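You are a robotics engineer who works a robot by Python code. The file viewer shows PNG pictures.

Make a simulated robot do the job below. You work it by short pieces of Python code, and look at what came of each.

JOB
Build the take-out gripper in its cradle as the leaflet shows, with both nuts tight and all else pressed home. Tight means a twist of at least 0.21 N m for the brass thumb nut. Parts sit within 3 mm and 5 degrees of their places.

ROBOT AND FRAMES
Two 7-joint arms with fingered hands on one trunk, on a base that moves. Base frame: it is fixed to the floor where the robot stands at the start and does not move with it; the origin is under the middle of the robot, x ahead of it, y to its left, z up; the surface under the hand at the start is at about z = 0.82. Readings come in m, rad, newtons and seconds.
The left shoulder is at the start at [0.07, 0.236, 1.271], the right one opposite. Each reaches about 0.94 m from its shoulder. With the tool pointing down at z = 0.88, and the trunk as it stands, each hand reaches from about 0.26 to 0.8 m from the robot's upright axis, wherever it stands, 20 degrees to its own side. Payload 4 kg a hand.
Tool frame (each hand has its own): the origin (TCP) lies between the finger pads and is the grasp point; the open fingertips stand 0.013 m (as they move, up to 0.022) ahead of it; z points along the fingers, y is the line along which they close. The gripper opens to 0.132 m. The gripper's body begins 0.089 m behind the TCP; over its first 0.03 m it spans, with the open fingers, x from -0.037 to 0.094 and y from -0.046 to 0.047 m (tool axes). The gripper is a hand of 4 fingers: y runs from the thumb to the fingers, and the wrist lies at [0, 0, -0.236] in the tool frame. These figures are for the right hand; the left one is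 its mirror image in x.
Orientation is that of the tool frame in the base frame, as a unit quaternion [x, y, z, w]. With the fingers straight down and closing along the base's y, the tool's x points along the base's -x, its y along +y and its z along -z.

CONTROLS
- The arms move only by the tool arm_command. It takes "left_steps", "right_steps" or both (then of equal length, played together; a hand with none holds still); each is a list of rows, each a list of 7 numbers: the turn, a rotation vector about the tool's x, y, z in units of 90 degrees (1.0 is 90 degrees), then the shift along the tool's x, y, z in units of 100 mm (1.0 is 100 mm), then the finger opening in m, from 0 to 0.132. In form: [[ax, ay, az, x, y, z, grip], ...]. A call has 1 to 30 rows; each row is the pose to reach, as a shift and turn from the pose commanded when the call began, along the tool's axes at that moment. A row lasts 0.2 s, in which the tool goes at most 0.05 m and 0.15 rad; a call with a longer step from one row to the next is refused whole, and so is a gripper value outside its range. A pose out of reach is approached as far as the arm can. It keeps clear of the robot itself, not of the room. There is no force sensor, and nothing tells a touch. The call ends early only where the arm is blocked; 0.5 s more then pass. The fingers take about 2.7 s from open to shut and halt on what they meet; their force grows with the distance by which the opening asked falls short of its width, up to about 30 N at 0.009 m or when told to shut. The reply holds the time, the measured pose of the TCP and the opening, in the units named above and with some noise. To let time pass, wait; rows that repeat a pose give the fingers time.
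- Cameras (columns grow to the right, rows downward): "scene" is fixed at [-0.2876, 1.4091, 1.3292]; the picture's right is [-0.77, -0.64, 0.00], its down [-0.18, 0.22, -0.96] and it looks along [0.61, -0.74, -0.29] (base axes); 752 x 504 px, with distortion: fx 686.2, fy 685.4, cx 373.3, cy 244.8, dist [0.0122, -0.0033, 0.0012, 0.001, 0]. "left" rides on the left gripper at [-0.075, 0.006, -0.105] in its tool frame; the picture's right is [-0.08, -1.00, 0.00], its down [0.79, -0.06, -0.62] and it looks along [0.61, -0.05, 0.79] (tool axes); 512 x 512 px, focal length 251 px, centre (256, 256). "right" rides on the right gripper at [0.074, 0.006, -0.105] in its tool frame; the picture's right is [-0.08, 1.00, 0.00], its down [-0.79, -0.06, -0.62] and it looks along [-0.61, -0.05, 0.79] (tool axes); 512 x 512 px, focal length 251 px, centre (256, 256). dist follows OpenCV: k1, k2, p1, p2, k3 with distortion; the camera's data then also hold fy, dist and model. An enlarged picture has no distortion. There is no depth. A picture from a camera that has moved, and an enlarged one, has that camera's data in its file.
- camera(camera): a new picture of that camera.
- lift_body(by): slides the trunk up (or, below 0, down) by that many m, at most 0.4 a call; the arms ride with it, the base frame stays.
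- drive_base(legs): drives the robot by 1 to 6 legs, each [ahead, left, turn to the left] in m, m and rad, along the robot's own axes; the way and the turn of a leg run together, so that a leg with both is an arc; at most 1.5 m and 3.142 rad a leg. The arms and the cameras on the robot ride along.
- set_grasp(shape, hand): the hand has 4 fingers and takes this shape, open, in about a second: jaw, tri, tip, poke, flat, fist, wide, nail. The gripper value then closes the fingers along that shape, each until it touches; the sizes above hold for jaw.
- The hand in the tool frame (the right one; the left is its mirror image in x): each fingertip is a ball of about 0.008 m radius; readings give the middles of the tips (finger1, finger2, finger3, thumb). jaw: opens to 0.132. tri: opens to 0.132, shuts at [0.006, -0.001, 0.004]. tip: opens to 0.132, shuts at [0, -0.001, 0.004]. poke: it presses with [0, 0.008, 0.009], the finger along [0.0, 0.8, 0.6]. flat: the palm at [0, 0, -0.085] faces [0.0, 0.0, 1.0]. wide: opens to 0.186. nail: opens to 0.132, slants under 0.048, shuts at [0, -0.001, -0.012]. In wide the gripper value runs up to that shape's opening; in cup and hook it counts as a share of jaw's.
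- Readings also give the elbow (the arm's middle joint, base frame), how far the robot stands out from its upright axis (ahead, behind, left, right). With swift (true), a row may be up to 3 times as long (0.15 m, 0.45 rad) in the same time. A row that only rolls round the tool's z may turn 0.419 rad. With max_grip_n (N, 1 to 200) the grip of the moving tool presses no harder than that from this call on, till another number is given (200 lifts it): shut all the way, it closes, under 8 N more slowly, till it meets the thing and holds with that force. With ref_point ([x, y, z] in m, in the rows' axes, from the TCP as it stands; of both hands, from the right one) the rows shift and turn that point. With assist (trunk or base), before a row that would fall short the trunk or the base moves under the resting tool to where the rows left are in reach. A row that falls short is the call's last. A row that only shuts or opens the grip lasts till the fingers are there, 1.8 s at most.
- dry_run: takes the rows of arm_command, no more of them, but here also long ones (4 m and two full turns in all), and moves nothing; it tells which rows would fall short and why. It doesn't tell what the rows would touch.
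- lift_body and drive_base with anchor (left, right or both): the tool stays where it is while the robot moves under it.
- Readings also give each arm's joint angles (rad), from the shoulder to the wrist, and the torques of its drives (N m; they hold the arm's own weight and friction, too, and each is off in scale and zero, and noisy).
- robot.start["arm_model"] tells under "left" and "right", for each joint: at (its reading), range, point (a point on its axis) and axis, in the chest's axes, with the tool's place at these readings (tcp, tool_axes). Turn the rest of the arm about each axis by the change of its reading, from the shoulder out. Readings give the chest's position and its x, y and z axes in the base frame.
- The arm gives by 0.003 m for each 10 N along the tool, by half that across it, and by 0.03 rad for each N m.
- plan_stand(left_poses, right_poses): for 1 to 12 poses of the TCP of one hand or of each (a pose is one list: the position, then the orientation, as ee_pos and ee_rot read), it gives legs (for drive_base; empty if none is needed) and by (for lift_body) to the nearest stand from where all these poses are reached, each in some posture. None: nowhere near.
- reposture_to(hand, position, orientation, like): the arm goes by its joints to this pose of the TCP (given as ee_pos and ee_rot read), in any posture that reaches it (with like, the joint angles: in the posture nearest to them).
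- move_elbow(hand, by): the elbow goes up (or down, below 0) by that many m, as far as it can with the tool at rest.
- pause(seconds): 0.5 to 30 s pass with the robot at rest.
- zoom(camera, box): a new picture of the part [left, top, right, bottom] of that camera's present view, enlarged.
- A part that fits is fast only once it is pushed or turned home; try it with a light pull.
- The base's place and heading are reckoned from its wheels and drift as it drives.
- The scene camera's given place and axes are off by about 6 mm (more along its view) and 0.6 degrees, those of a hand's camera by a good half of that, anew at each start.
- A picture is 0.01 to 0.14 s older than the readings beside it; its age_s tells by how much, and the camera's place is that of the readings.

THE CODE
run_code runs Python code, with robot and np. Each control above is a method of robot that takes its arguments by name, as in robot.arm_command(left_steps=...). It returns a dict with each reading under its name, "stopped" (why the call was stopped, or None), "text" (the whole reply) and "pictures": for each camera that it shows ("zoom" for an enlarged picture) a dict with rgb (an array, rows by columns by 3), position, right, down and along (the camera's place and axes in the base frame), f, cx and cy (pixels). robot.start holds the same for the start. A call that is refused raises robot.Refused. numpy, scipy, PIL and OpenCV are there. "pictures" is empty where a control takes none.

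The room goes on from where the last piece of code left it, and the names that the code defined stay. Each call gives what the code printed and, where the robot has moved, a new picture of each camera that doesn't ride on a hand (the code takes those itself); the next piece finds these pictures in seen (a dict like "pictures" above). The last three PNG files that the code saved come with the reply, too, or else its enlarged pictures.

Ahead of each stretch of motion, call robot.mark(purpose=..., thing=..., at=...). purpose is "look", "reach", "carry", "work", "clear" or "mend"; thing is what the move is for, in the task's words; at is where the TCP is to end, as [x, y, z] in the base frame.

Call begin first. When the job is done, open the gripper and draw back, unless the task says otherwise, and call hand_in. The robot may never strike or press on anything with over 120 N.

Request:
begin()

```text
The code runs in /workdir/runs/start0.
t: 0.0
left_ee_pos: [0.4115, 0.4448, 1.1261]
left_ee_rot: [0.0, 1.0, -0.001, -0.001]
left_gripper_width: 0.1315
left_shape: jaw
left_fingertips: [[-0.0231, 0.0743, 0.0048], [-0.0005, 0.0731, 0.005], [0.023, 0.0745, 0.0049], [0.0001, -0.0762, 0.0044]]
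left_joint angles: [-0.113, 2.206, 0.18, 2.021, -1.293, 0.574, -2.513]
left_joint torques: [11.35, 13.68, 6.6, -4.26, -0.04, -0.13, 0.11]
left_elbow: [0.1239, 0.5095, 1.4797]
right_ee_pos: [0.5552, -0.0624, 1.1521]
right_ee_rot: [0.0, 1.0, 0.0, 0.0]
right_gripper_width: 0.1317
right_shape: jaw
right_fingertips: [[0.0232, 0.0746, 0.0054], [0.0004, 0.0739, 0.0054], [-0.0235, 0.0735, 0.0047], [-0.0002, -0.0749, 0.0042]]
right_joint angles: [2.185, 0.223, -1.918, 1.45, -1.461, 0.614, 1.155]
right_joint torques: [19.32, -0.91, 7.41, -3.31, 0.25, 0.03, 0.16]
right_elbow: [0.358, -0.2836, 1.4577]
trunk travel left (down, up): [-0.75, 0.19]
robot x, y, heading: [-0.0025, -0.0048, 0.001]
stands out: [0.609, 0.288, 0.598, 0.358]
chest position: [0.0034, 0.0024, 1.2717]
chest axes: [[1.0, 0.0, -0.0032], [0.0, 1.0, -0.0014], [0.0032, 0.0014, 1.0]]
at 0 s; pictures: scene
```

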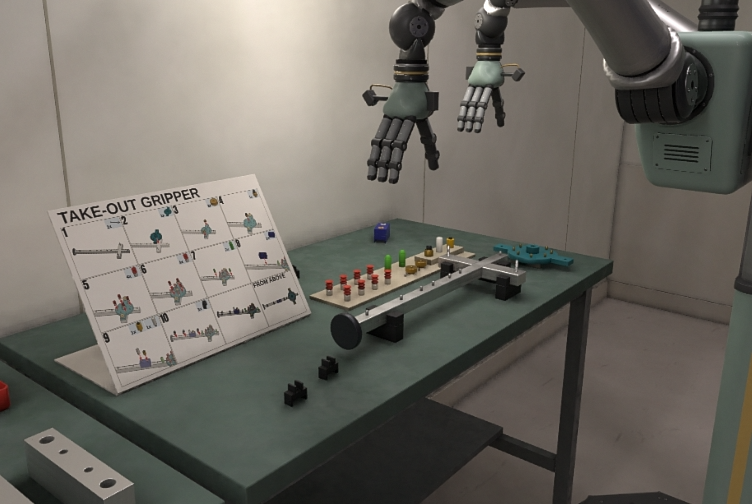

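```python
from PIL import Image
import cv2, os
print(robot.start.keys())
def save(p,name):
    Image.fromarray(p['rgb'] if isinstance(p,dict) else p).save(name)
r=robot.zoom(camera='scene',box=[40,165,320,400])
p=r['pictures']['zoom']; print({k:v for k,v in p.items() if k!='rgb'}, p['rgb'].shape)
save(p,'leaf.png')
r=robot.camera(camera='left'); save(r['pictures']['left'],'l.png'); print({k:v for k,v in r['pictures']['left'].items() if k!='rgb'})
r=robot.camera(camera='right'); save(r['pictures']['right'],'r.png'); print({k:v for k,v in r['pictures']['right'].items() if k!='rgb'})
print(robot.start['arm_model'])
```

```text
dict_keys(['stopped', 'text', 't', 'left_ee_pos', 'left_ee_rot', 'left_gripper_width', 'left_shape', 'left_fingertips', 'left_joint angles', 'left_joint torques', 'left_elbow', 'right_ee_pos', 'right_ee_rot', 'right_gripper_width', 'right_shape', 'right_fingertips', 'right_joint angles', 'right_joint torques', 'right_elbow', 'trunk travel left (down, up)', 'robot x, y, heading', 'stands out', 'chest position', 'chest axes', 'pictures', 'arm_model'])
{'position': array([-0.2876,  1.4091,  1.3292]), 'right': array([-0.7688, -0.6394,  0.    ]), 'down': array([-0.1837,  0.2209, -0.9578]), 'along': array([ 0.6125, -0.7364, -0.2874]), 'f': 1469.0, 'cx': 789.3, 'cy': 171.1, 'age_s': 0.089} (503, 752, 3)
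{'position': array([0.4865, 0.4515, 1.2296]), 'right': array([ 0.0781, -0.997 ,  0.001 ]), 'down': array([-0.7844, -0.0608,  0.6172]), 'along': array([-0.6153, -0.0489, -0.7868]), 'f': 251.1, 'cx': 256.0, 'cy': 256.0, 'age_s': 0.099}
{'position': array([ 0.4809, -0.0565,  1.2561]), 'right': array([ 0.0793,  0.9969, -0.0016]), 'down': array([ 0.7847, -0.0615,  0.6168]), 'along': array([ 0.6148, -0.0502, -0.7872]), 'f': 251.1, 'cx': 256.0, 'cy': 256.0, 'age_s': 0.104}
{'left': {'at': [-0.11257, 2.20645, 0.17942, 2.02092, -1.29399, 0.57491, -2.5124], 'range': [[-1.15192, 2.96706], [-0.40143, 2.56563], [-2.56563, 2.56563], [0.03491, 2.51327], [-1.46608, 1.46608], [-2.00713, 2.00713], [-3.00197, 3.00197]], 'point': [[0.066, 0.1604, 0.0007], [0.066, 0.2337, 0.0008], [0.0727, 0.3174, 0.0624], [0.1197, 0.5096, 0.2073], [0.3779, 0.4061, 0.1613], [0.4034, 0.4408, 0.0957], [0.4037, 0.4409, 0.0407]], 'axis': [[0.0, -1.0, -0.0014], [0.994, 0.0002, -0.1093], [-0.0649, -0.8038, -0.5913], [0.0909, 0.5853, -0.8057], [-0.4907, -0.6777, -0.5477], [-0.8087, 0.5882, -0.0032], [-0.0054, -0.0019, 1.0]], 'slides': [False, False, False, False, False, False, False], 'tcp': [0.4046, 0.4412, -0.1407], 'tool_axes': [[-1.0, -0.0003, -0.0054], [-0.0003, 1.0, 0.0019], [0.0054, 0.0019, -1.0]]}, 'right': {'at': [2.18585, 0.22288, -1.91759, 1.44967, -1.46032, 0.61383, 1.15576], 'range': [[-1.15192, 2.96706], [-0.40143, 2.56563], [-2.56563, 2.56563], [0.03491, 2.51327], [-1.46608, 1.46608], [-2.00713, 2.00713], [-3.00197, 3.00197]], 'point': [[0.066, -0.1641, 0.0003], [0.066, -0.2373, 0.0001], [0.1488, -0.2605, 0.059], [0.3536, -0.2856, 0.1915], [0.5057, -0.0484, 0.1857], [0.5474, -0.0665, 0.1217], [0.5478, -0.0664, 0.0667]], 'axis': [[0.0, -1.0, -0.0014], [0.5796, 0.0012, -0.8149], [0.7948, -0.2219, 0.5649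], [-0.4838, 0.3302, 0.8104], [0.7447, -0.3311, 0.5795], [0.4036, 0.9149, 0.0041], [0.0055, 0.002, -1.0]], 'slides': [False, False, False, False, False, False, False], 'tcp': [0.5488, -0.066, -0.1146], 'tool_axes': [[-1.0, 0.0005, -0.0055], [0.0005, 1.0, 0.002], [0.0055, 0.002, -1.0]]}}
at 0 s; pictures: leaf.png, l.png, r.png
```

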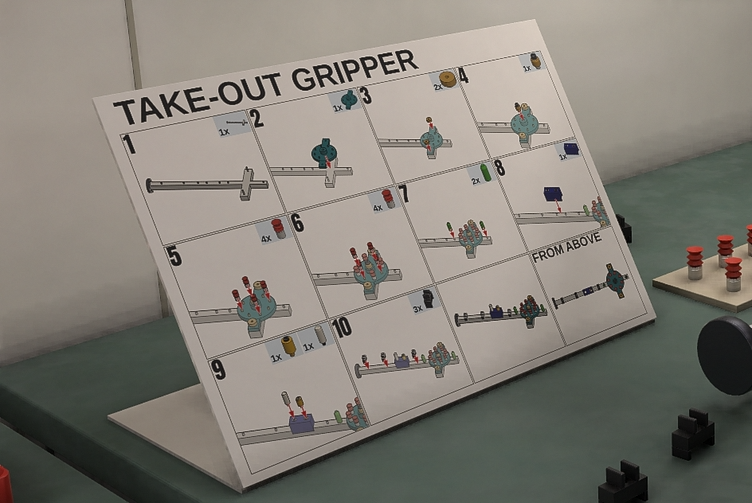

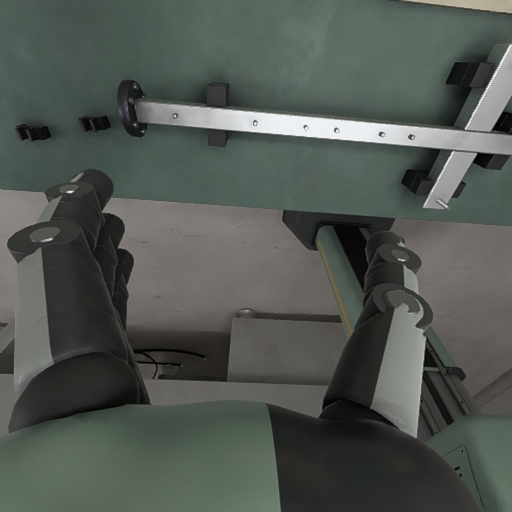

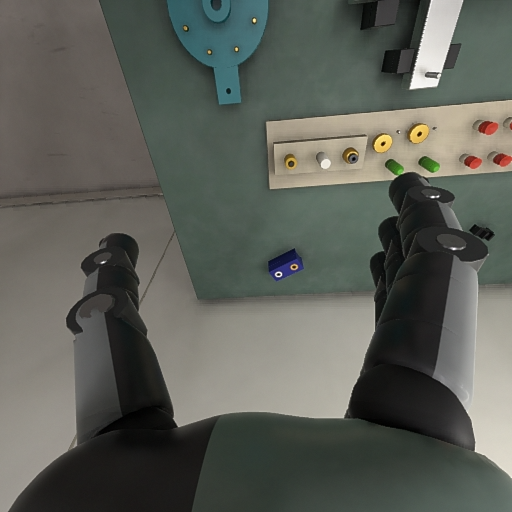

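```python
def zoom(cam,box,name=None):
    r=robot.zoom(camera=cam,box=list(map(float,box)))
    p=r['pictures']['zoom']
    if name: save(p,name)
    return p
zs=[]
zs.append(zoom('scene',[50,200,175,284],'a.png'))
zs.append(zoom('scene',[155,178,280,262],'b.png'))
zs.append(zoom('scene',[72,255,197,339],'c.png'))
```

```text
at 0 s; pictures: a.png, b.png, c.png
```

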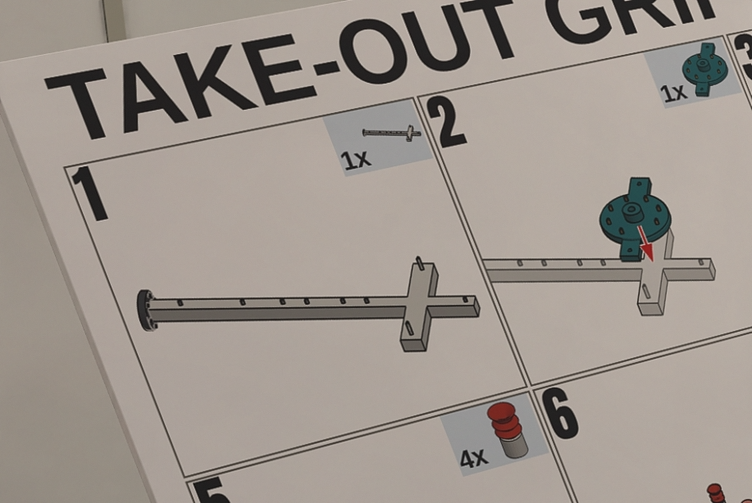

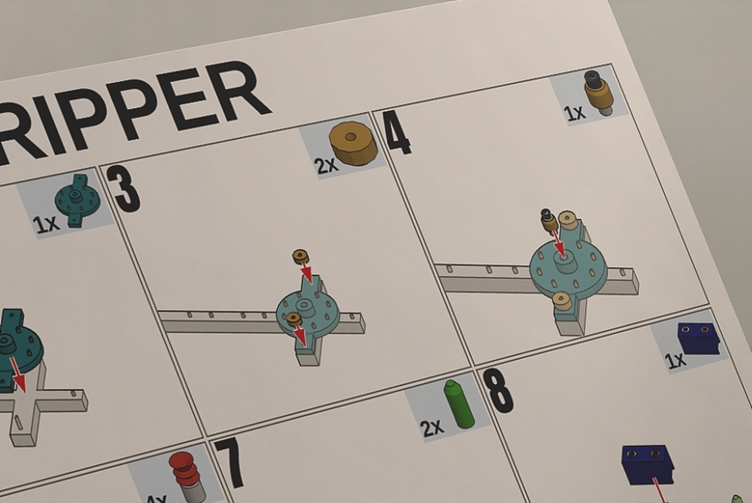

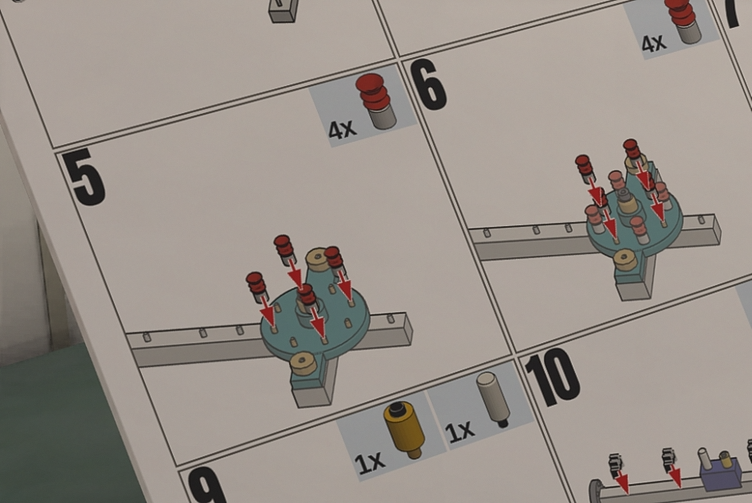

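```python
zs.append(zoom('scene',[175,225,300,309],'a.png'))
zs.append(zoom('scene',[95,305,220,389],'b.png'))
zs.append(zoom('scene',[190,268,315,352],'c.png'))
```

```text
at 0 s; pictures: a.png, b.png, c.png
```

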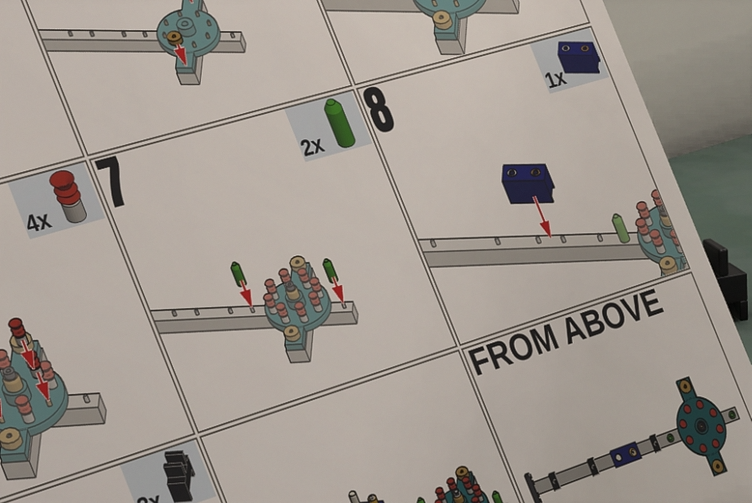

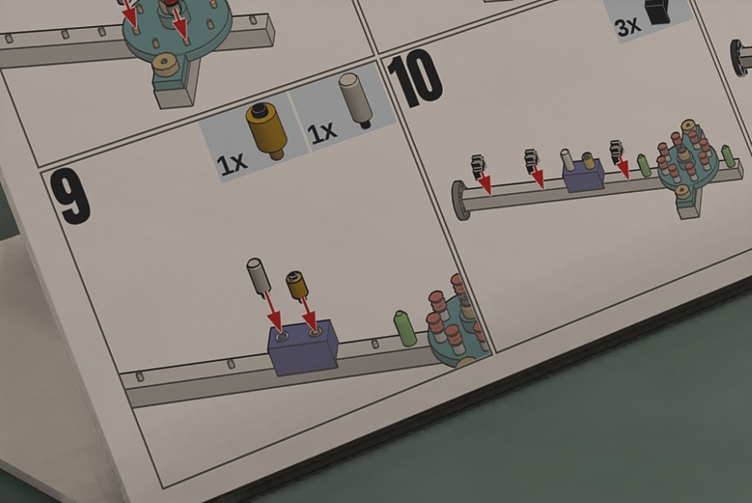

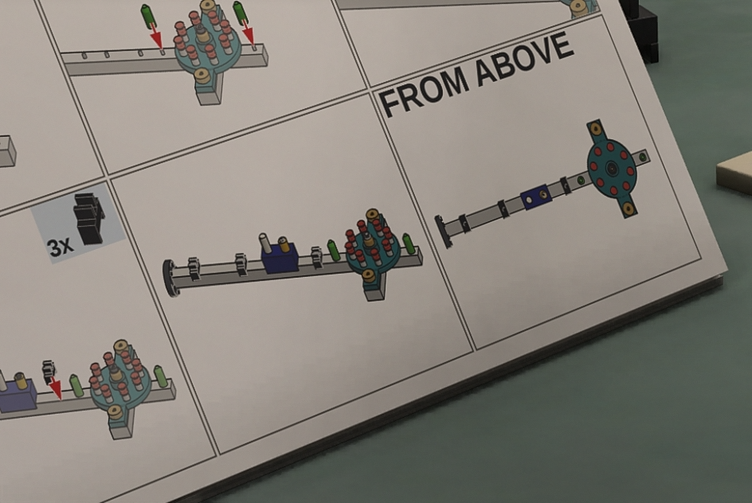

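```python
z1=zoom('scene',[305,235,430,319],'a.png')
z2=zoom('scene',[385,215,510,299],'b.png')
z3=zoom('scene',[465,220,590,304],'c.png')
```

```text
at 0 s; pictures: a.png, b.png, c.png
```

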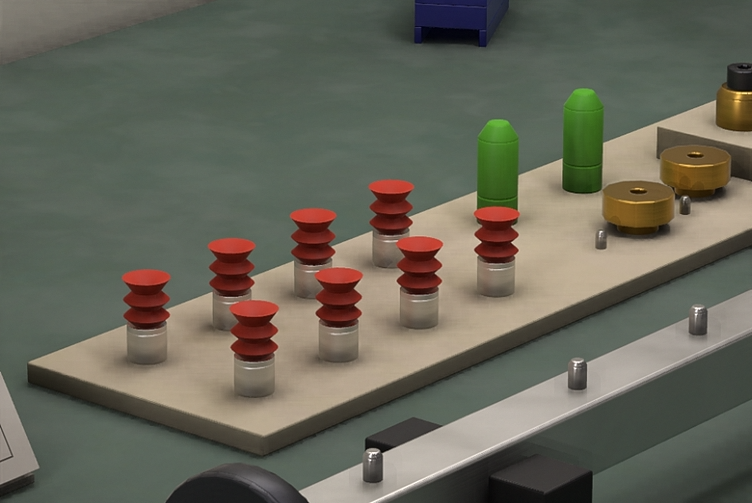

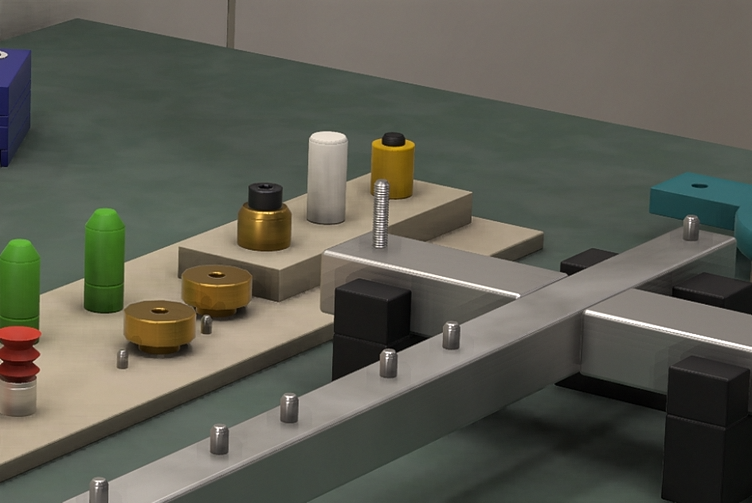

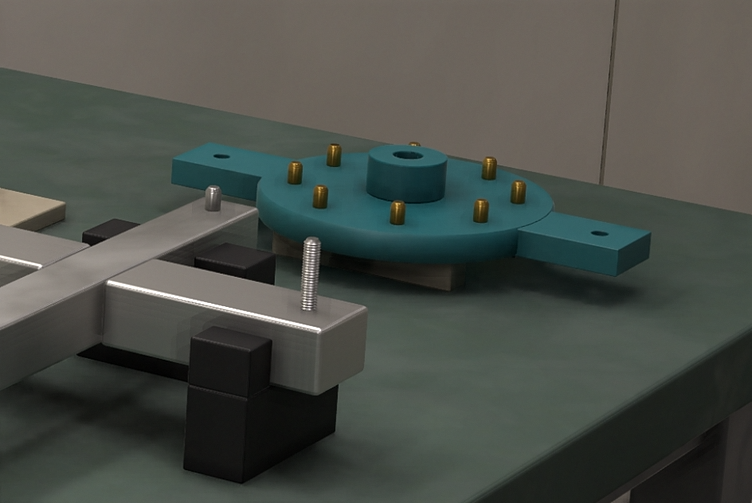

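```python
z4=zoom('scene',[255,330,380,414],'a.png')
z5=zoom('scene',[325,275,450,359],'b.png')
z6=zoom('scene',[280,210,405,294],'c.png')
```

```text
at 0 s; pictures: a.png, b.png, c.png
```

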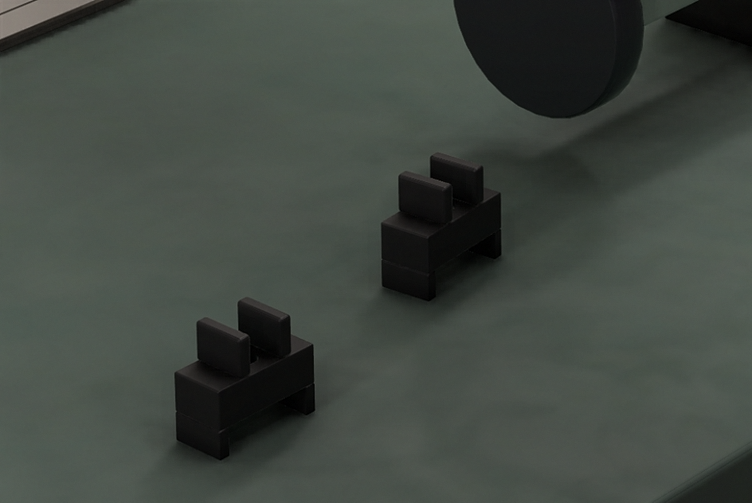

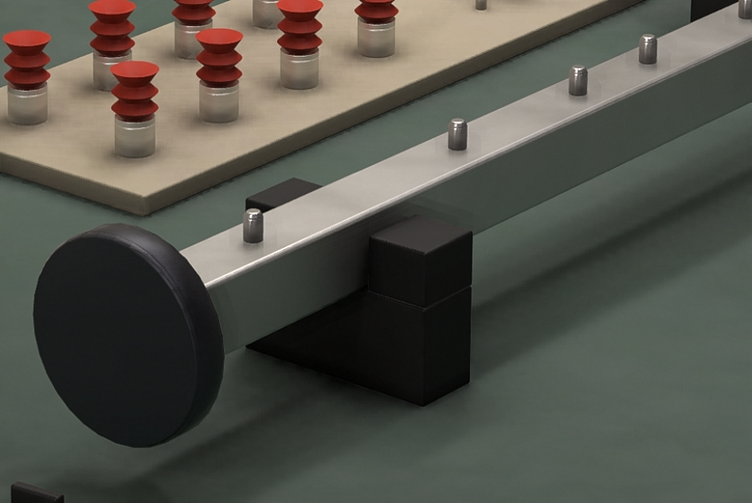

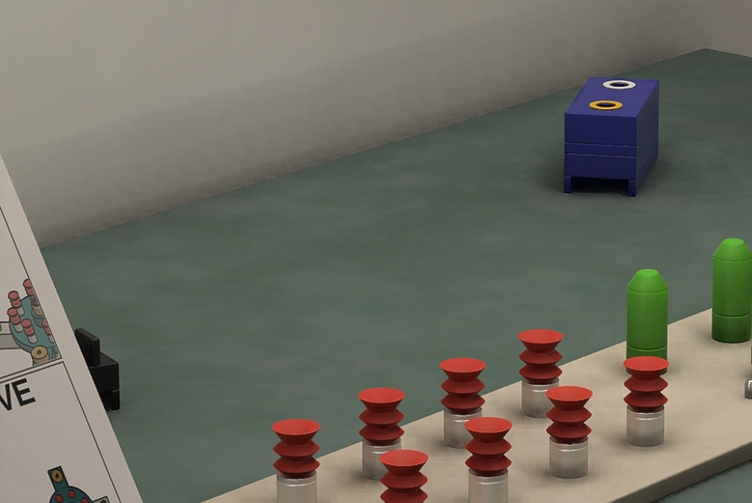

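```python
r1=zoom('right',[260,90,390,220],'a.png')
r2=zoom('right',[365,70,512,217],'b.png')
r3=zoom('right',[150,0,280,130],'c.png')
print({k:v for k,v in r1.items() if k!='rgb'}, r1['rgb'].shape)
```

```text
{'position': array([ 0.4809, -0.0565,  1.2561]), 'right': array([ 0.0793,  0.9969, -0.0016]), 'down': array([ 0.7847, -0.0615,  0.6168]), 'along': array([ 0.6148, -0.0502, -0.7872]), 'f': 988.9, 'cx': -15.8, 'cy': 653.8, 'age_s': 0.104} (512, 512, 3)
at 0 s; pictures: a.png, b.png, c.png
```

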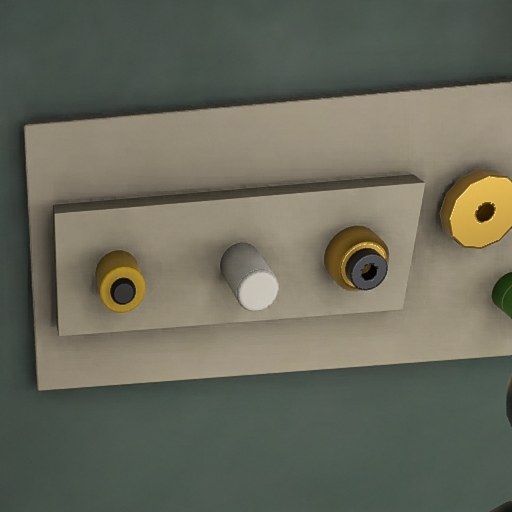

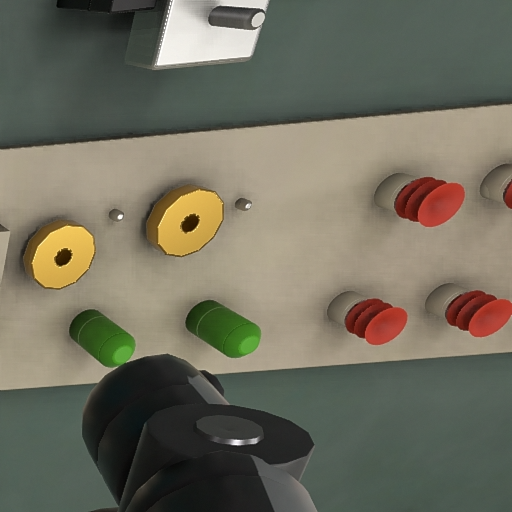

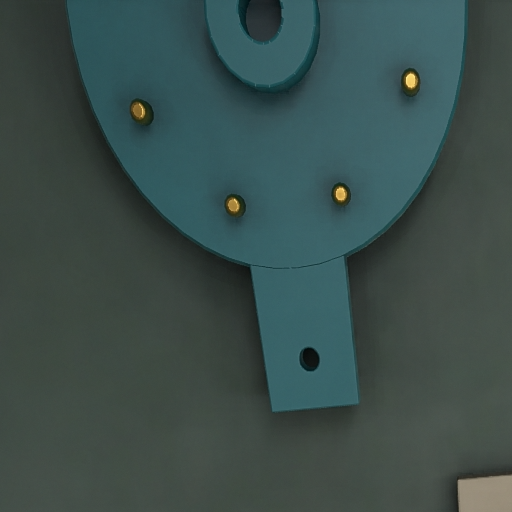

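```python
l1=zoom('left',[0,50,190,240],'a.png')
l2=zoom('left',[230,50,430,250],'b.png')
l3=zoom('left',[332,35,512,215],'c.png')
```

```text
at 0 s; pictures: a.png, b.png, c.png
```

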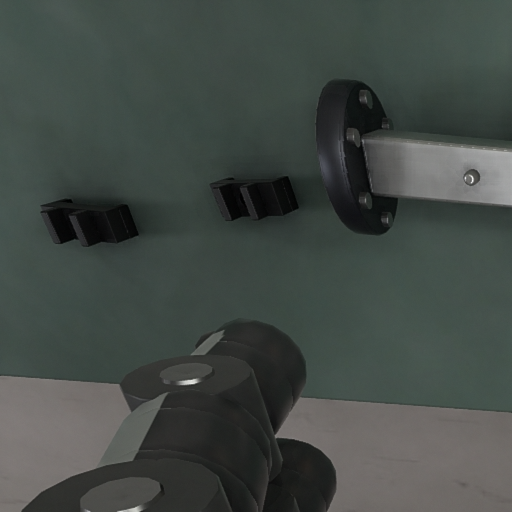

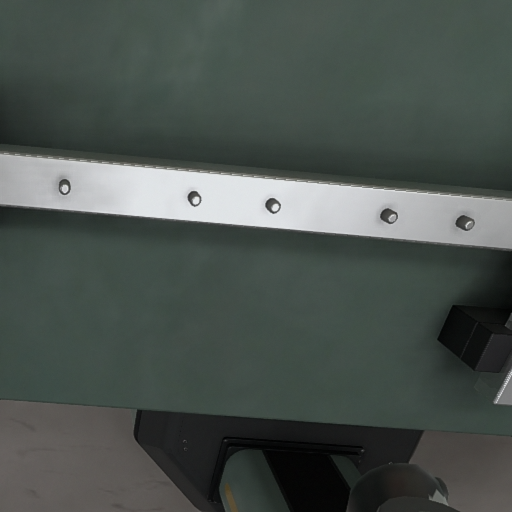

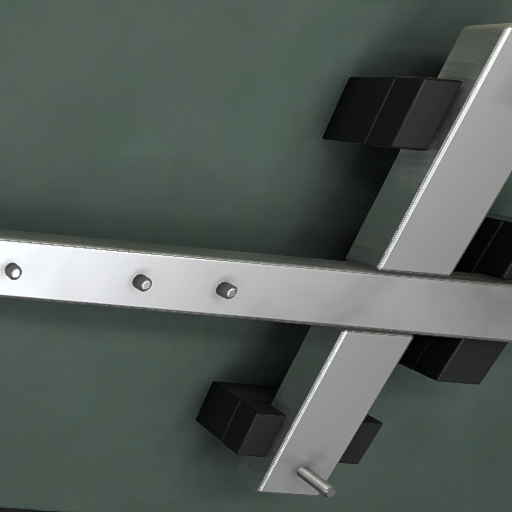

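```python
r4=zoom('right',[245,222,330,307],'a.png')
r5=zoom('right',[427,185,512,270],'b.png')
r6=zoom('right',[345,0,475,130],'c.png')
```

```text
at 0 s; pictures: a.png, b.png, c.png
```

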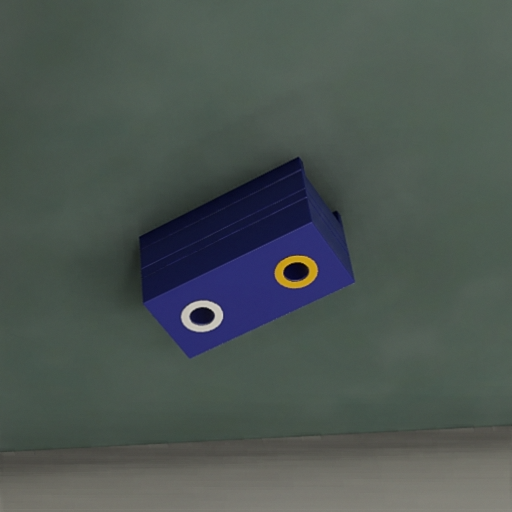

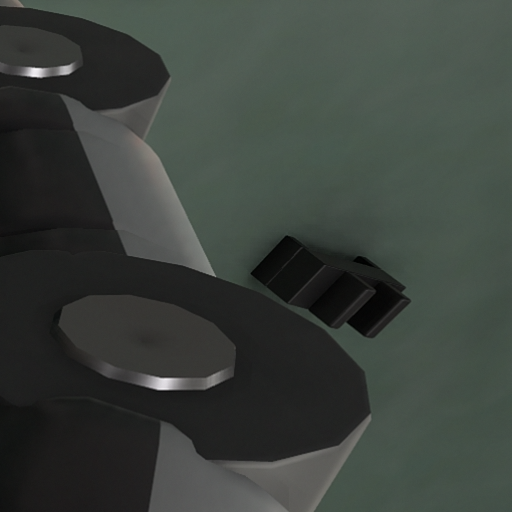

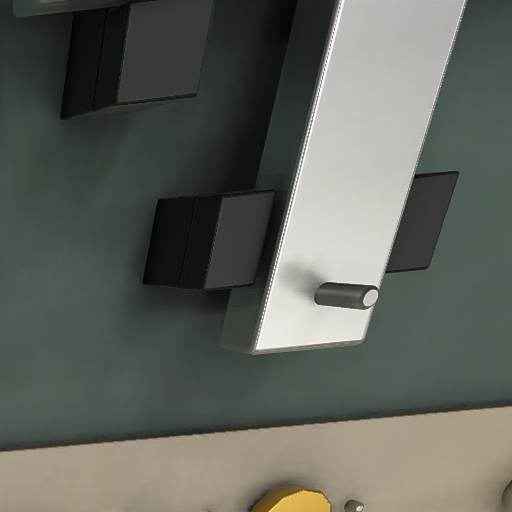

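```python
from scipy.spatial.transform import Rotation as Rot
np.set_printoptions(precision=4,suppress=True,linewidth=160)
def ray(p,u,v):
    d=p['along']+p['right']*(u-p['cx'])/p['f']+p['down']*(v-p['cy'])/p['f']
    return np.array(p['position'],float),d/np.linalg.norm(d)
def tri(*obs):
    A=np.zeros((3,3));b=np.zeros(3);rs=[]
    for p,u,v in obs:
        o,d=ray(p,u,v);M=np.eye(3)-np.outer(d,d);A+=M;b+=M@o;rs.append((o,M))
    X=np.linalg.solve(A,b)
    return X,[round(float(np.linalg.norm(M@(X-o)))*1000,1) for o,M in rs]
def onz(p,u,v,z):
    o,d=ray(p,u,v);return o+d*(z-o[2])/d[2]
def proj(p,X):
    d=np.asarray(X)-p['position'];z=d@p['along']
    return np.array([p['cx']+p['f']*(d@p['right'])/z,p['cy']+p['f']*(d@p['down'])/z])
print('far stud top',tri((z2,381,181),(r6,370,297)))
print('far stud base',tri((z2,381,246),(r6,322,293)))
print('near stud top',tri((z3,311,239),(l3,329,491)))
print('near stud base',tri((z3,310,308),(l3,303,473)))
print('pin1',tri((z5,253,212),(l1,471,177)))
print('pin2',tri((z5,457,121),(l2,64,187)))
print('pin3',tri((z5,578,68),(l2,195,199)))
print('pin4',tri((z5,648,37),(l2,274,206)))
print('pin5',tri((z2,388,352),(l2,391,217)))
print('pin6',tri((z2,451,324),(l2,467,224)))
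print('nutA',tri((z2,216,274),(r2,63,257)))
print('nutB',tri((z2,160,310),(r2,190,223)))
print('fit',tri((z2,265,187),(r1,368,270)))
print('white',tri((z2,327,136),(r1,258,290)))
print('yellow',tri((z2,393,135),(r1,123,291)))
print('green1',tri((z1,583,91),(r2,120,352)))
print('green2',tri((z1,497,122),(r2,243,342)))
print('cup a',tri((z1,497,213),(r2,441,204)))
print('cup b',tri((z1,391,186),(r2,386,325)))
print('block w',tri((z6,618,85),(r4,202,316)))
print('block y',tri((z6,605,105),(r4,296,272)))
print('plate hole far',tri((z3,221,156),(r3,309,358)))
print('hub',tri((z3,407,155),(r3,262,12)))
print('clip1 tab',tri((z4,222,328),(l1,56,226)))
print('clip2 tab',tri((z4,424,180),(l1,226,202)))
```

```text
far stud top (array([0.5197, 0.1656, 0.8838]), [7.0, 7.0])
far stud base (array([0.5196, 0.1644, 0.8581]), [6.9, 6.9])
near stud top (array([0.3463, 0.1695, 0.8964]), [10.6, 10.6])
near stud base (array([0.345 , 0.1678, 0.8713]), [11.5, 11.5])
pin1 (array([0.4289, 0.553 , 0.8742]), [7.7, 7.7])
pin2 (array([0.4295, 0.4531, 0.8747]), [8.7, 8.7])
pin3 (array([0.4297, 0.3881, 0.8749]), [9.4, 9.4])
pin4 (array([0.4299, 0.3485, 0.8753]), [9.7, 9.7])
pin5 (array([0.4301, 0.2896, 0.8762]), [10.4, 10.4])
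pin6 (array([0.43  , 0.2508, 0.8769]), [10.6, 10.6])
nutA (array([0.611 , 0.1439, 0.8223]), [6.5, 6.5])
nutB (array([0.5997, 0.1974, 0.8237]), [5.8, 5.8])
fit (array([0.6243, 0.0921, 0.8436]), [6.8, 6.8])
white (array([0.6256, 0.0456, 0.8546]), [7.3, 7.3])
yellow (array([ 0.6262, -0.007 ,  0.8433]), [8.1, 8.1])
green1 (array([0.6487, 0.1692, 0.8468]), [5.9, 5.9])
green2 (array([0.648 , 0.2249, 0.8475]), [5.8, 5.8])
cup a (array([0.5948, 0.2928, 0.8407]), [4.6, 4.6])
cup b (array([0.6463, 0.2928, 0.8402]), [4.1, 4.1])
block w (array([ 0.8752, -0.0353,  0.8306]), [3.6, 3.6])
block y (array([ 0.8545, -0.0001,  0.832 ]), [3.5, 3.5])
plate hole far (array([ 0.5235, -0.0945,  0.8227]), [11.2, 11.2])
hub (array([ 0.4363, -0.0931,  0.8425]), [12.0, 12.0])
clip1 tab (array([0.3807, 0.7841, 0.8401]), [6.0, 6.0])
clip2 tab (array([0.4   , 0.6909, 0.8391]), [6.7, 6.7])
at 0 s; pictures: none, as the robot has not moved
```

```python
print([m for m in dir(robot) if not m.startswith('_')])
S0=robot.camera(camera='scene'); print(S0['text'])
s0=S0['pictures']['scene']; print({k:v for k,v in s0.items() if k!='rgb'})
L0=robot.camera(camera='left')['pictures']['left']; R0=robot.camera(camera='right')['pictures']['right']
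for z in (0.80,):
    print('front edge',onz(L0,10,190,z),onz(L0,500,224,z),'far corner',onz(R0,198,299,z),'side',onz(R0,100,2,z),'far',onz(R0,510,284,z))
    print('clip3',onz(r5,340,270,0.815))
h1=zoom('scene',[335,40,545,195],'a.png')
h2=zoom('scene',[376,252,752,504],'b.png')
```

```text
['Refused', 'start']
taken
{'position': array([-0.2876,  1.4091,  1.3292]), 'right': array([-0.7688, -0.6394,  0.    ]), 'down': array([-0.1837,  0.2209, -0.9578]), 'along': array([ 0.6125, -0.7364, -0.2874]), 'f': 686.2, 'cx': 373.3, 'cy': 244.8, 'fy': 685.4, 'dist': array([ 0.0122, -0.0033,  0.0012,  0.001 ,  0.    ]), 'model': 'radial', 'age_s': 0.089}
front edge [0.2669 0.8783 0.8   ] [ 0.2681 -0.0504  0.8   ] far corner [ 0.9702 -0.2513  0.8   ] side [ 0.4071 -0.2529  0.8   ] far [0.9766 0.5461 0.8   ]
clip3 [0.7937 0.3878 0.815 ]
at 0 s; pictures: a.png, b.png
```

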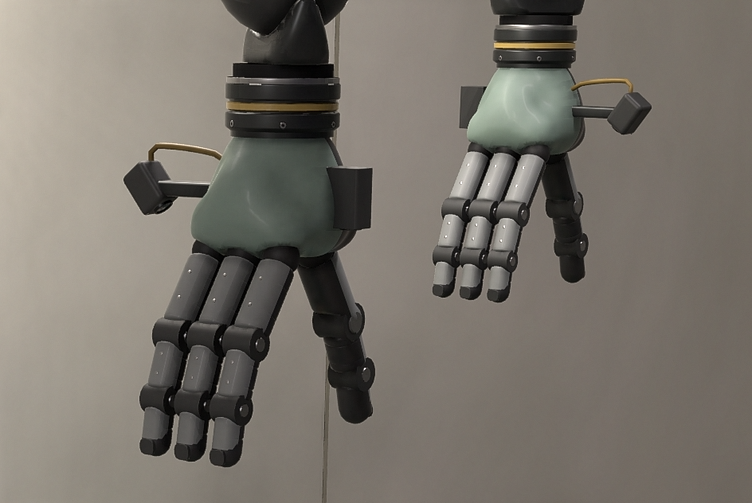

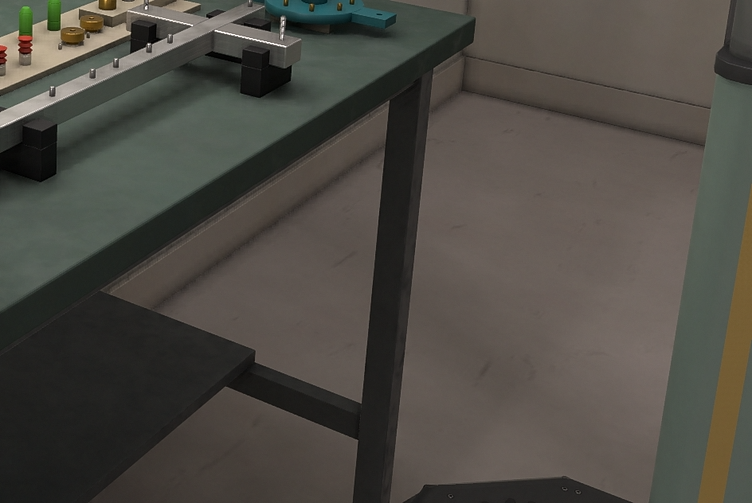

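```python
st=robot.start
def pose(rd,h): return np.array(rd[h+'_ee_pos'],float),Rot.from_quat(rd[h+'_ee_rot']).as_matrix()
for h in ('left','right'):
    P,R=pose(st,h)
    for t in st[h+'_fingertips']:
        print(h,proj(h1,P+R@np.array(t)))
from scipy.optimize import least_squares
def corr(p,e):
    # e: 3 rot (camera axes), 3 shift (camera axes)
    C=np.array([p['right'],p['down'],p['along']]).T
    U,_,Vt=np.linalg.svd(C);C=U@Vt
    C2=C@Rot.from_rotvec(e[:3]).as_matrix()
    q=dict(p);q['right'],q['down'],q['along']=C2.T;q['position']=np.array(p['position'])+C@e[3:6]
    return q
for p in (z1,z2,z3,z4,z5,z6,h1,h2,s0): p['cam']='scene'
for p in (l1,l2,l3,L0): p['cam']='left'
for p in (r1,r2,r3,r4,r5,r6,R0): p['cam']='right'
OBS={
'studF':[(z2,381,181),(r6,370,297)],
'studFb':[(z2,381,246),(r6,322,293)],
'studN':[(z3,311,239),(l3,329,491)],
'studNb':[(z3,310,308),(l3,303,473)],
'pin1':[(z5,253,212),(l1,471,177)],
'pin2':[(z5,457,121),(l2,64,187)],
'pin3':[(z5,578,68),(l2,195,199)],
'pin4':[(z5,648,37),(l2,274,206)],
'pin5':[(z2,388,352),(l2,391,217)],
'pin6':[(z2,451,324),(l2,467,224)],
'nutA':[(z2,216,274),(r2,63,257)],
'nutB':[(z2,160,310),(r2,190,223)],
'fit':[(z2,265,187),(r1,368,270)],
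'white':[(z2,327,136),(r1,258,290)],
'yellow':[(z2,393,135),(r1,123,291)],
'green1':[(z1,583,91),(r2,120,352)],
'green2':[(z1,497,122),(r2,243,342)],
'cupa':[(z1,497,213),(r2,441,204)],
'cupb':[(z1,391,186),(r2,386,325)],
'blkw':[(z6,618,85),(r4,202,316)],
'blky':[(z6,605,105),(r4,296,272)],
'holeF':[(z3,221,156),(r3,309,358)],
'hub':[(z3,407,155),(r3,262,12)],
}
tipobs=[]
P,R=pose(st,'left')
for t,uv in zip(st['left_fingertips'],[(154,441),(189,446),(225,451),(355,406)]): tipobs.append((P+R@np.array(t),h1,uv))
P,R=pose(st,'right')
for t,uv in zip(st['right_fingertips'],[(497,292),(470,290),(443,287),(573,272)]): tipobs.append((P+R@np.array(t),h1,uv))
names=list(OBS)
def res(x):
    E={'scene':x[0:6],'left':x[6:12],'right':x[12:18]};X=x[18:].reshape(-1,3);r=[]
    for n,Xi in zip(names,X):
        for p,u,v in OBS[n]: r+=list((proj(corr(p,E[p['cam']]),Xi)-[u,v])/1.5)
    for Xi,p,uv in tipobs: r+=list((proj(corr(p,E['scene']),Xi)-uv)/5)
    r+=list(E['scene']/[.008,.008,.008,.005,.005,.01])
    for h in('left','right'): r+=list(E[h]/[.004,.004,.004,.0025,.0025,.004])
    D=dict(zip(names,X))
    for i in range(2,7): r.append((D['pin%d'%i][2]-D['pin1'][2])/.0003)
    r.append((D['studF'][2]-D['studN'][2])/.0003);r.append((D['studFb'][2]-D['studNb'][2])/.0005)
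    for a,b in(('nutA','nutB'),('green1','green2'),('cupa','cupb'),('blkw','blky')): r.append((D[a][2]-D[b][2])/.0003)
    return np.array(r)
x0=np.r_[np.zeros(18),np.concatenate([tri(*OBS[n])[0] for n in names])]
sol=least_squares(res,x0);print(sol.cost);print(sol.x[:18].reshape(3,6))
E={'scene':sol.x[0:6],'left':sol.x[6:12],'right':sol.x[12:18]}
PT=dict(zip(names,sol.x[18:].reshape(-1,3)))
for n in names: print(n,PT[n])
```

```text
left [186.6398 415.2795]
left [222.2244 420.3021]
left [256.929  425.7958]
left [387.0859 381.7689]
right [529.9114 265.3832]
right [502.7579 262.9555]
right [474.6106 259.5215]
right [604.2125 244.2759]
11.35089865905046
[[ 0.0102  0.0115  0.002   0.0027 -0.0006 -0.0033]
 [ 0.0002  0.0004  0.0007  0.0021  0.0016 -0.0024]
 [-0.      0.0034  0.0006  0.0009  0.0012 -0.0043]]
studF [0.5104 0.155  0.9027]
studFb [0.5102 0.1544 0.8773]
studN [0.3392 0.1579 0.9027]
studNb [0.3382 0.1566 0.8774]
pin1 [0.4254 0.5435 0.8863]
pin2 [0.4248 0.4451 0.8863]
pin3 [0.4243 0.3808 0.8863]
pin4 [0.4241 0.3413 0.8863]
pin5 [0.4239 0.2821 0.8863]
pin6 [0.4236 0.2428 0.8863]
nutA [0.5984 0.135  0.8438]
nutB [0.5882 0.187  0.8438]
fit [0.6103 0.0846 0.8659]
white [0.6106 0.0397 0.8776]
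yellow [ 0.6105 -0.0104  0.8673]
green1 [0.6352 0.1593 0.8679]
green2 [0.6355 0.2136 0.8679]
cupa [0.5847 0.2801 0.8592]
cupb [0.6347 0.2802 0.8592]
blkw [ 0.8467 -0.0348  0.8591]
blky [ 0.8284 -0.0018  0.8592]
holeF [ 0.5109 -0.0956  0.8443]
hub [ 0.426  -0.0955  0.8605]
at 0 s; pictures: none, as the robot has not moved
```

```python
def C(p): return corr(p,E[p['cam']])
def zat(p,u,v,xy):
    # height of the point on ray nearest to vertical line through xy, and lateral offset
    o,d=ray(C(p),u,v);dh=d[:2];t=(np.asarray(xy)[:2]-o[:2])@dh/(dh@dh);X=o+t*d
    n=np.array([-dh[1],dh[0]])/np.linalg.norm(dh)
    return round(X[2],4),round(float((X[:2]-np.asarray(xy)[:2])@n),4)
zt=PT['holeF'][2]
print('disc',[np.linalg.norm(onz(C(r3),u,v,zt)[:2]-PT['hub'][:2]) for u,v in[(67,5),(466,5),(290,267),(130,180),(420,180)]])
print('hub',[np.linalg.norm(onz(C(r3),u,v,PT['hub'][2])[:2]-PT['hub'][:2]) for u,v in[(205,10),(315,10),(265,88),(239,10),(285,10)]])
print('arm',[onz(C(r3),u,v,zt) for u,v in[(272,411),(358,404),(251,266),(344,257)]])
print('hole',[onz(C(r3),u,v,zt) for u,v in[(299,358),(319,358)]])
print('near hole',onz(C(z3),599,233,zt),'corner',onz(C(z3),617,250,zt),zat(z3,617,276,onz(C(z3),617,250,zt)))
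for a,b in (((294,165),(138,110)),((333,146),(233,204)),((320,187),(411,80))): pass
for n,a,b in(('p_a',(294,163),(341,193)),('p_b',(333,145),(233,204)),('p_c',(320,187),(411,80)),('p_d',(414,143),(138,110))):
    X,e=tri((C(z3),*a),(C(r3),*b));print(n,X,e,np.linalg.norm(X[:2]-PT['hub'][:2]),np.degrees(np.arctan2(*(X[:2]-PT['hub'][:2])[::-1])))
print('stud',[zat(z3,u,v,PT['studN']) for u,v in[(302,280),(319,280),(311,237),(310,309)]])
print('pin2',[zat(z5,u,v,PT['pin2']) for u,v in[(448,140),(467,140),(457,120),(457,147)]])
print('nut',[zat(z2,u,v,PT['nutB']) for u,v in[(123,312),(197,312),(123,337),(134,349),(186,349)]])
print('cup',[zat(z1,u,v,PT['cupa']) for u,v in[(474,213),(520,213),(484,227),(475,235),(484,243),(475,250),(477,262),(477,290),(515,290)]])
print('green',[zat(z1,u,v,PT['green1']) for u,v in[(572,92),(563,110),(604,110),(563,166),(563,187)]])
print('fit',[zat(z2,u,v,PT['fit']) for u,v in[(248,187),(283,187),(248,205),(238,212),(238,243),(291,243)]])
print('white',[zat(z2,u,v,PT['white']) for u,v in[(308,137),(347,137),(307,218)]])
print('yellow',[zat(z2,u,v,PT['yellow']) for u,v in[(382,135),(405,135),(371,145),(415,145),(371,193)]])
```

```text
disc [np.float64(0.05973454212195949), np.float64(0.05919529156481508), np.float64(0.0589465572733061), np.float64(0.0603233139276734), np.float64(0.058276429178665386)]
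hub [np.float64(0.016293164268257866), np.float64(0.015248899867821037), np.float64(0.01604486578792046), np.float64(0.006554937205071855), np.float64(0.006655303246263523)]
arm [array([ 0.5258, -0.1114,  0.8443]), array([ 0.526 , -0.0801,  0.8443]), array([ 0.4836, -0.1114,  0.8443]), array([ 0.4836, -0.0799,  0.8443])]
hole [array([ 0.5106, -0.0992,  0.8443]), array([ 0.5111, -0.0922,  0.8443])]
near hole [ 0.3402 -0.0934  0.8443] corner [ 0.3252 -0.0766  0.8443] (np.float64(0.8337), -0.0008)
p_a [ 0.4676 -0.0782  0.8532] [0.2, 0.2] 0.045050958651168774 22.579856236923487
p_b [ 0.4677 -0.1129  0.8533] [0.3, 0.3] 0.045161423372520146 -22.615034699093982
p_c [ 0.443  -0.0539  0.8531] [0.2, 0.2] 0.044934773928739805 67.69594126962902
p_d [ 0.4432 -0.1376  0.8531] [0.1, 0.1] 0.04552262876176831 -67.82909740835241
stud [(np.float64(0.8876), 0.0021), (np.float64(0.8881), -0.0037), (np.float64(0.9036), -0.0), (np.float64(0.8772), -0.0012)]
pin2 [(np.float64(0.8801), 0.0027), (np.float64(0.8802), -0.0032), (np.float64(0.8868), -0.0), (np.float64(0.8778), -0.0001)]
nut [(np.float64(0.8428), 0.014), (np.float64(0.8434), -0.0144), (np.float64(0.8327), 0.0139), (np.float64(0.8278), 0.0096), (np.float64(0.8283), -0.0104)]
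cup [(np.float64(0.859), 0.0082), (np.float64(0.8591), -0.0086), (np.float64(0.8536), 0.0045), (np.float64(0.8505), 0.0078), (np.float64(0.8474), 0.0045), (np.float64(0.8447), 0.0078), (np.float64(0.8401), 0.007), (np.float64(0.8292), 0.0069), (np.float64(0.8293), -0.007)]
green [(np.float64(0.8678), 0.0047), (np.float64(0.8603), 0.0082), (np.float64(0.8606), -0.008), (np.float64(0.8371), 0.0079), (np.float64(0.8284), 0.0078)]
fit [(np.float64(0.8658), 0.007), (np.float64(0.8662), -0.0071), (np.float64(0.8582), 0.0068), (np.float64(0.8551), 0.0108), (np.float64(0.842), 0.0105), (np.float64(0.8426), -0.011)]
white [(np.float64(0.877), 0.0079), (np.float64(0.8775), -0.0081), (np.float64(0.8422), 0.0074)]
yellow [(np.float64(0.8672), 0.0048), (np.float64(0.8676), -0.0049), (np.float64(0.8627), 0.0093), (np.float64(0.8633), -0.0092), (np.float64(0.8416), 0.0086)]
at 0 s; pictures: none, as the robot has not moved
```

```python
AM=robot.start['arm_model']
LAST=dict(robot.start)
def chest(rd=None):
    rd=rd or LAST
    return np.array(rd['chest position']),np.array(rd['chest axes']).T
def fk(h,q,ch=None,elbow=False):
    m=AM[h];R=np.eye(3);t=np.zeros(3);el=None
    for i in range(7):
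        a=np.array(m['axis'][i]);a/=np.linalg.norm(a);p=np.array(m['point'][i])
        if i==3: el=R@p+t
        Ri=Rot.from_rotvec(a*(q[i]-m['at'][i])).as_matrix()
        t=R@(p-Ri@p)+t;R=R@Ri
    P=R@np.array(m['tcp'])+t;Rt=R@np.array(m['tool_axes']).T
    cp,cR=ch or chest()
    if elbow: return cR@P+cp,cR@Rt,cR@el+cp
    return cR@P+cp,cR@Rt
for h in('left','right'): print(fk(h,LAST[h+'_joint angles'],elbow=True))
def Rdown(yaw):
    # fingers straight down; yaw (deg) about base z from the start orientation
    return Rot.from_euler('z',yaw,degrees=True).as_matrix()@np.diag([-1.,1,-1])
def yawof(R): return np.degrees(np.arctan2(-R[0,1],R[1,1]))
def ik(h,P,R,q0=None,ch=None):
    q0=np.array(q0 if q0 is not None else LAST[h+'_joint angles']);rg=np.array(AM[h]['range'])
    def f(q):
        p,r=fk(h,q,ch);return np.r_[(p-P)*100,Rot.from_matrix(r@R.T).as_rotvec()*20,(q-q0)*0.03]
    s=least_squares(f,np.clip(q0,rg[:,0]+.021,rg[:,1]-.021),bounds=(rg[:,0]+.02,rg[:,1]-.02))
    p,r=fk(h,s.x,ch)
    return s.x,round(np.linalg.norm(p-P)*1000,1),round(np.degrees(Rot.from_matrix(r@R.T).magnitude()),1)
for h,P in(('right',[.426,-.0955,.84]),('right',[.424,.156,.885]),('right',[.339,.157,.9]),('right',[.51,.155,.9]),('right',[.59,.187,.84]),('right',[.61,.085,.85]),('left',[.339,.157,.9]),('left',[.51,.155,.9]),('left',[.635,.43,.85]),('left',[.38,.77,.84]),('left',[.794,.388,.84]),('right',[.838,-.018,.845])):
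    print(h,P,ik(h,np.array(P),Rdown(0)))
```

```text
(array([0.4079, 0.4432, 1.129 ]), array([[-1.    ,  0.0012,  0.0034],
       [ 0.0012,  1.    ,  0.0003],
       [-0.0034,  0.0003, -1.    ]]), array([0.1238, 0.5124, 1.4778]))
(array([ 0.5516, -0.0641,  1.1549]), array([[-1.    ,  0.0002,  0.0009],
       [ 0.0002,  1.    , -0.0003],
       [-0.0009, -0.0003, -1.    ]]), array([ 0.3578, -0.283 ,  1.4622]))
right [0.426, -0.0955, 0.84] (array([ 1.6715,  0.3879, -2.1022,  1.9551, -1.0771, -0.0908,  1.519 ]), np.float64(0.0), np.float64(0.0))
right [0.424, 0.156, 0.885] (array([ 1.6814, -0.284 , -1.9459,  1.3969, -1.1872,  0.1731,  1.6943]), np.float64(0.0), np.float64(0.0))
right [0.339, 0.157, 0.9] (array([ 1.7094, -0.2948, -1.8733,  1.6597, -1.218 ,  0.1022,  1.9523]), np.float64(0.0), np.float64(0.0))
right [0.51, 0.155, 0.9] (array([ 1.6998, -0.3458, -2.0271,  1.0578, -1.1833,  0.3459,  1.4436]), np.float64(0.0), np.float64(0.0))
right [0.59, 0.187, 0.84] (array([ 1.3958, -0.3814, -1.7667,  0.5996, -1.2187,  0.0027,  0.9996]), np.float64(19.4), np.float64(8.3))
right [0.61, 0.085, 0.85] (array([ 1.5829, -0.3757, -2.3457,  0.6701, -1.0294,  0.5915,  1.2099]), np.float64(0.0), np.float64(0.0))
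left [0.339, 0.157, 0.9] (array([-1.1319,  2.5456,  0.8099,  2.4126, -0.9147, -0.1037, -1.5027]), np.float64(8.8), np.float64(3.1))
left [0.51, 0.155, 0.9] (array([-1.1319,  2.5456,  0.7882,  1.9648, -0.8182,  0.1187, -1.8528]), np.float64(24.7), np.float64(8.1))
left [0.635, 0.43, 0.85] (array([-1.1319,  2.5456,  0.2341,  1.3968, -0.4184,  0.4306, -2.2561]), np.float64(29.6), np.float64(7.4))
left [0.38, 0.77, 0.84] (array([-1.1319,  2.0636, -0.1821,  1.014 , -0.2765,  0.7385, -2.8361]), np.float64(1.2), np.float64(0.4))
left [0.794, 0.388, 0.84] (array([-1.1319,  2.5456,  0.3259,  1.3408, -0.3097,  0.3052, -2.2189]), np.float64(117.8), np.float64(22.4))
right [0.838, -0.018, 0.845] (array([ 1.4342, -0.2316, -2.5456,  0.2634, -0.6428,  0.6666,  1.0793]), np.float64(55.7), np.float64(19.3))
at 0 s; pictures: none, as the robot has not moved
```

```python
print(L0['position'],l1['position'],l3['position'],L0['along'],l3['along'])
from scipy.spatial.transform import Slerp
CMD={h:pose(robot.start,h) for h in('left','right')}
CMD['left']=(CMD['left'][0],Rdown(0));CMD['right']=(CMD['right'][0],Rdown(0))
GRIP={'left':0.132,'right':0.132}
LOG=[]
def rel_rows(h,poses,base=None):
    P0,R0_=base or CMD[h];rows=[]
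    for P,R,g in poses:
        rv=Rot.from_matrix(R0_.T@R).as_rotvec()/(np.pi/2);t=R0_.T@(P-P0)/0.1
        rows.append([*map(float,rv),*map(float,t),float(g)])
    return rows
def path(h,wps,v=0.04,w=0.13,round_=0.04,start=None,g0=None,nmin=1):
    """wps: list of (P, yaw_deg or R, grip). Corners are rounded; speed eases in and out."""
    P0,R0_=start or CMD[h]
    Ps=[np.array(P0,float)];Rs=[R0_];Gs=[GRIP[h] if g0 is None else g0]
    for P,R,g in wps:
        Ps.append(np.array(P,float));Rs.append(Rs[-1] if R is None else (Rdown(R) if np.isscalar(R) else R));Gs.append(Gs[-1] if g is None else g)
    n=len(Ps)-1
    d=[max(np.linalg.norm(Ps[i+1]-Ps[i])/v,Rot.from_matrix(Rs[i].T@Rs[i+1]).magnitude()/w,1e-3) for i in range(n)]
    T=np.r_[0,np.cumsum(d)]
    sl=Slerp(T,Rot.from_matrix(np.array(Rs)))
    def lin(s): return np.array([np.interp(s,T,[p[k] for p in Ps]) for k in range(3)])
    def pos(s):
        for i in range(1,n):
            b=min(round_/v,d[i-1]/2,d[i]/2)
            if b>0 and abs(s-T[i])<b:
                u=(s-T[i]+b)/(2*b);return (1-u)**2*lin(T[i]-b)+2*u*(1-u)*Ps[i]+u*u*lin(T[i]+b)
        return lin(s)
    tot=T[-1];N=max(int(np.ceil(tot+ (1.5 if tot>2 else 0.6))),nmin)
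    sp=np.minimum(1,np.minimum((np.arange(N)+1)/2.0,(N-np.arange(N))/3.0)) if N>2 else np.ones(N)
    ss=np.cumsum(sp)/sp.sum()*tot;ss[-1]=tot
    return [(pos(s),sl(min(s,tot)).as_matrix(),float(np.interp(s,T,Gs))) for s in ss]
def report(h,rd=None):
    rd=rd or LAST;P,R=pose(rd,h);dP=(P-CMD[h][0])*1000;dR=np.degrees(Rot.from_matrix(R@CMD[h][1].T).as_rotvec())
    print(f"t={rd['t']:.1f} {h} P={P} yaw={yawof(R):.1f} dP={np.round(dP,1)} dR={np.round(dR,2)} w={rd[h+'_gripper_width']:.4f} stop={rd['stopped']}")
def play(hp,quiet=False,**kw):
    """hp: {hand: poses}"""
    global LAST
    N=max(len(p) for p in hp.values())
    hp={h:list(p)+[p[-1]]*(N-len(p)) for h,p in hp.items()}
    for i in range(0,N,30):
        args={h+'_steps':rel_rows(h,p[i:i+30]) for h,p in hp.items()}
        rd=robot.arm_command(**args,**kw);LAST=rd;LOG.append(rd)
        for h,p in hp.items():
            P,R,g=p[i:i+30][-1];CMD[h]=(P.copy(),R.copy());GRIP[h]=g
        if rd['stopped']:
            print('STOPPED',rd['text'][:600]);break
    if not quiet:
        for h in hp: report(h)
    return rd
def go(h,wps,v=0.04,w=0.13,round_=0.04,nmin=1,quiet=False,**kw):
    return play({h:path(h,wps,v,w,round_,nmin=nmin)},quiet=quiet,**kw)
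def dry(h,wps):
    ps=[(np.array(P,float),Rdown(y) if np.isscalar(y) else y,0.1) for P,y in wps]
    r=robot.dry_run(**{h+'_steps':rel_rows(h,ps)});print(r['text']);return r
r=dry('right',[([.426,-.0955,.97],45),([.426,-.0955,.843],45),([.426,-.0955,.94],45),([.424,.156,.94],45),([.424,.156,.888],45)])
print(r.keys())
r=dry('left',[([.6,.35,.95],0),([.585,.28,.85],0),([.585,.28,.95],0),([.42,.156,.92],0)])
```

```text
[0.4865 0.4515 1.2296] [0.4865 0.4515 1.2296] [0.4865 0.4515 1.2296] [-0.6153 -0.0489 -0.7868] [-0.6153 -0.0489 -0.7868]
every row is in reach
right fingertips at the last pose, as now bent (base frame): [[0.355, 0.191, 0.884], [0.371, 0.207, 0.884], [0.388, 0.223, 0.884], [0.477, 0.102, 0.885]]
dict_keys(['stopped', 'text', 'every row is in reach', 'right fingertips at the last pose, as now bent (base frame)', 'pictures'])
left hand would fall short: row 2, 3, 4 (row 2: joint 1, 2 at its end (1 is at the shoulder); short by 0.072 m and 0.0 rad; another posture of the arm reaches the last pose; with assist the robot looks for a place from which the rows are in reach)
left fingertips at the last pose, as now bent (base frame): [[0.442, 0.229, 0.916], [0.419, 0.229, 0.916], [0.396, 0.229, 0.916], [0.419, 0.079, 0.917]]
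at 0 s; pictures: scene
```

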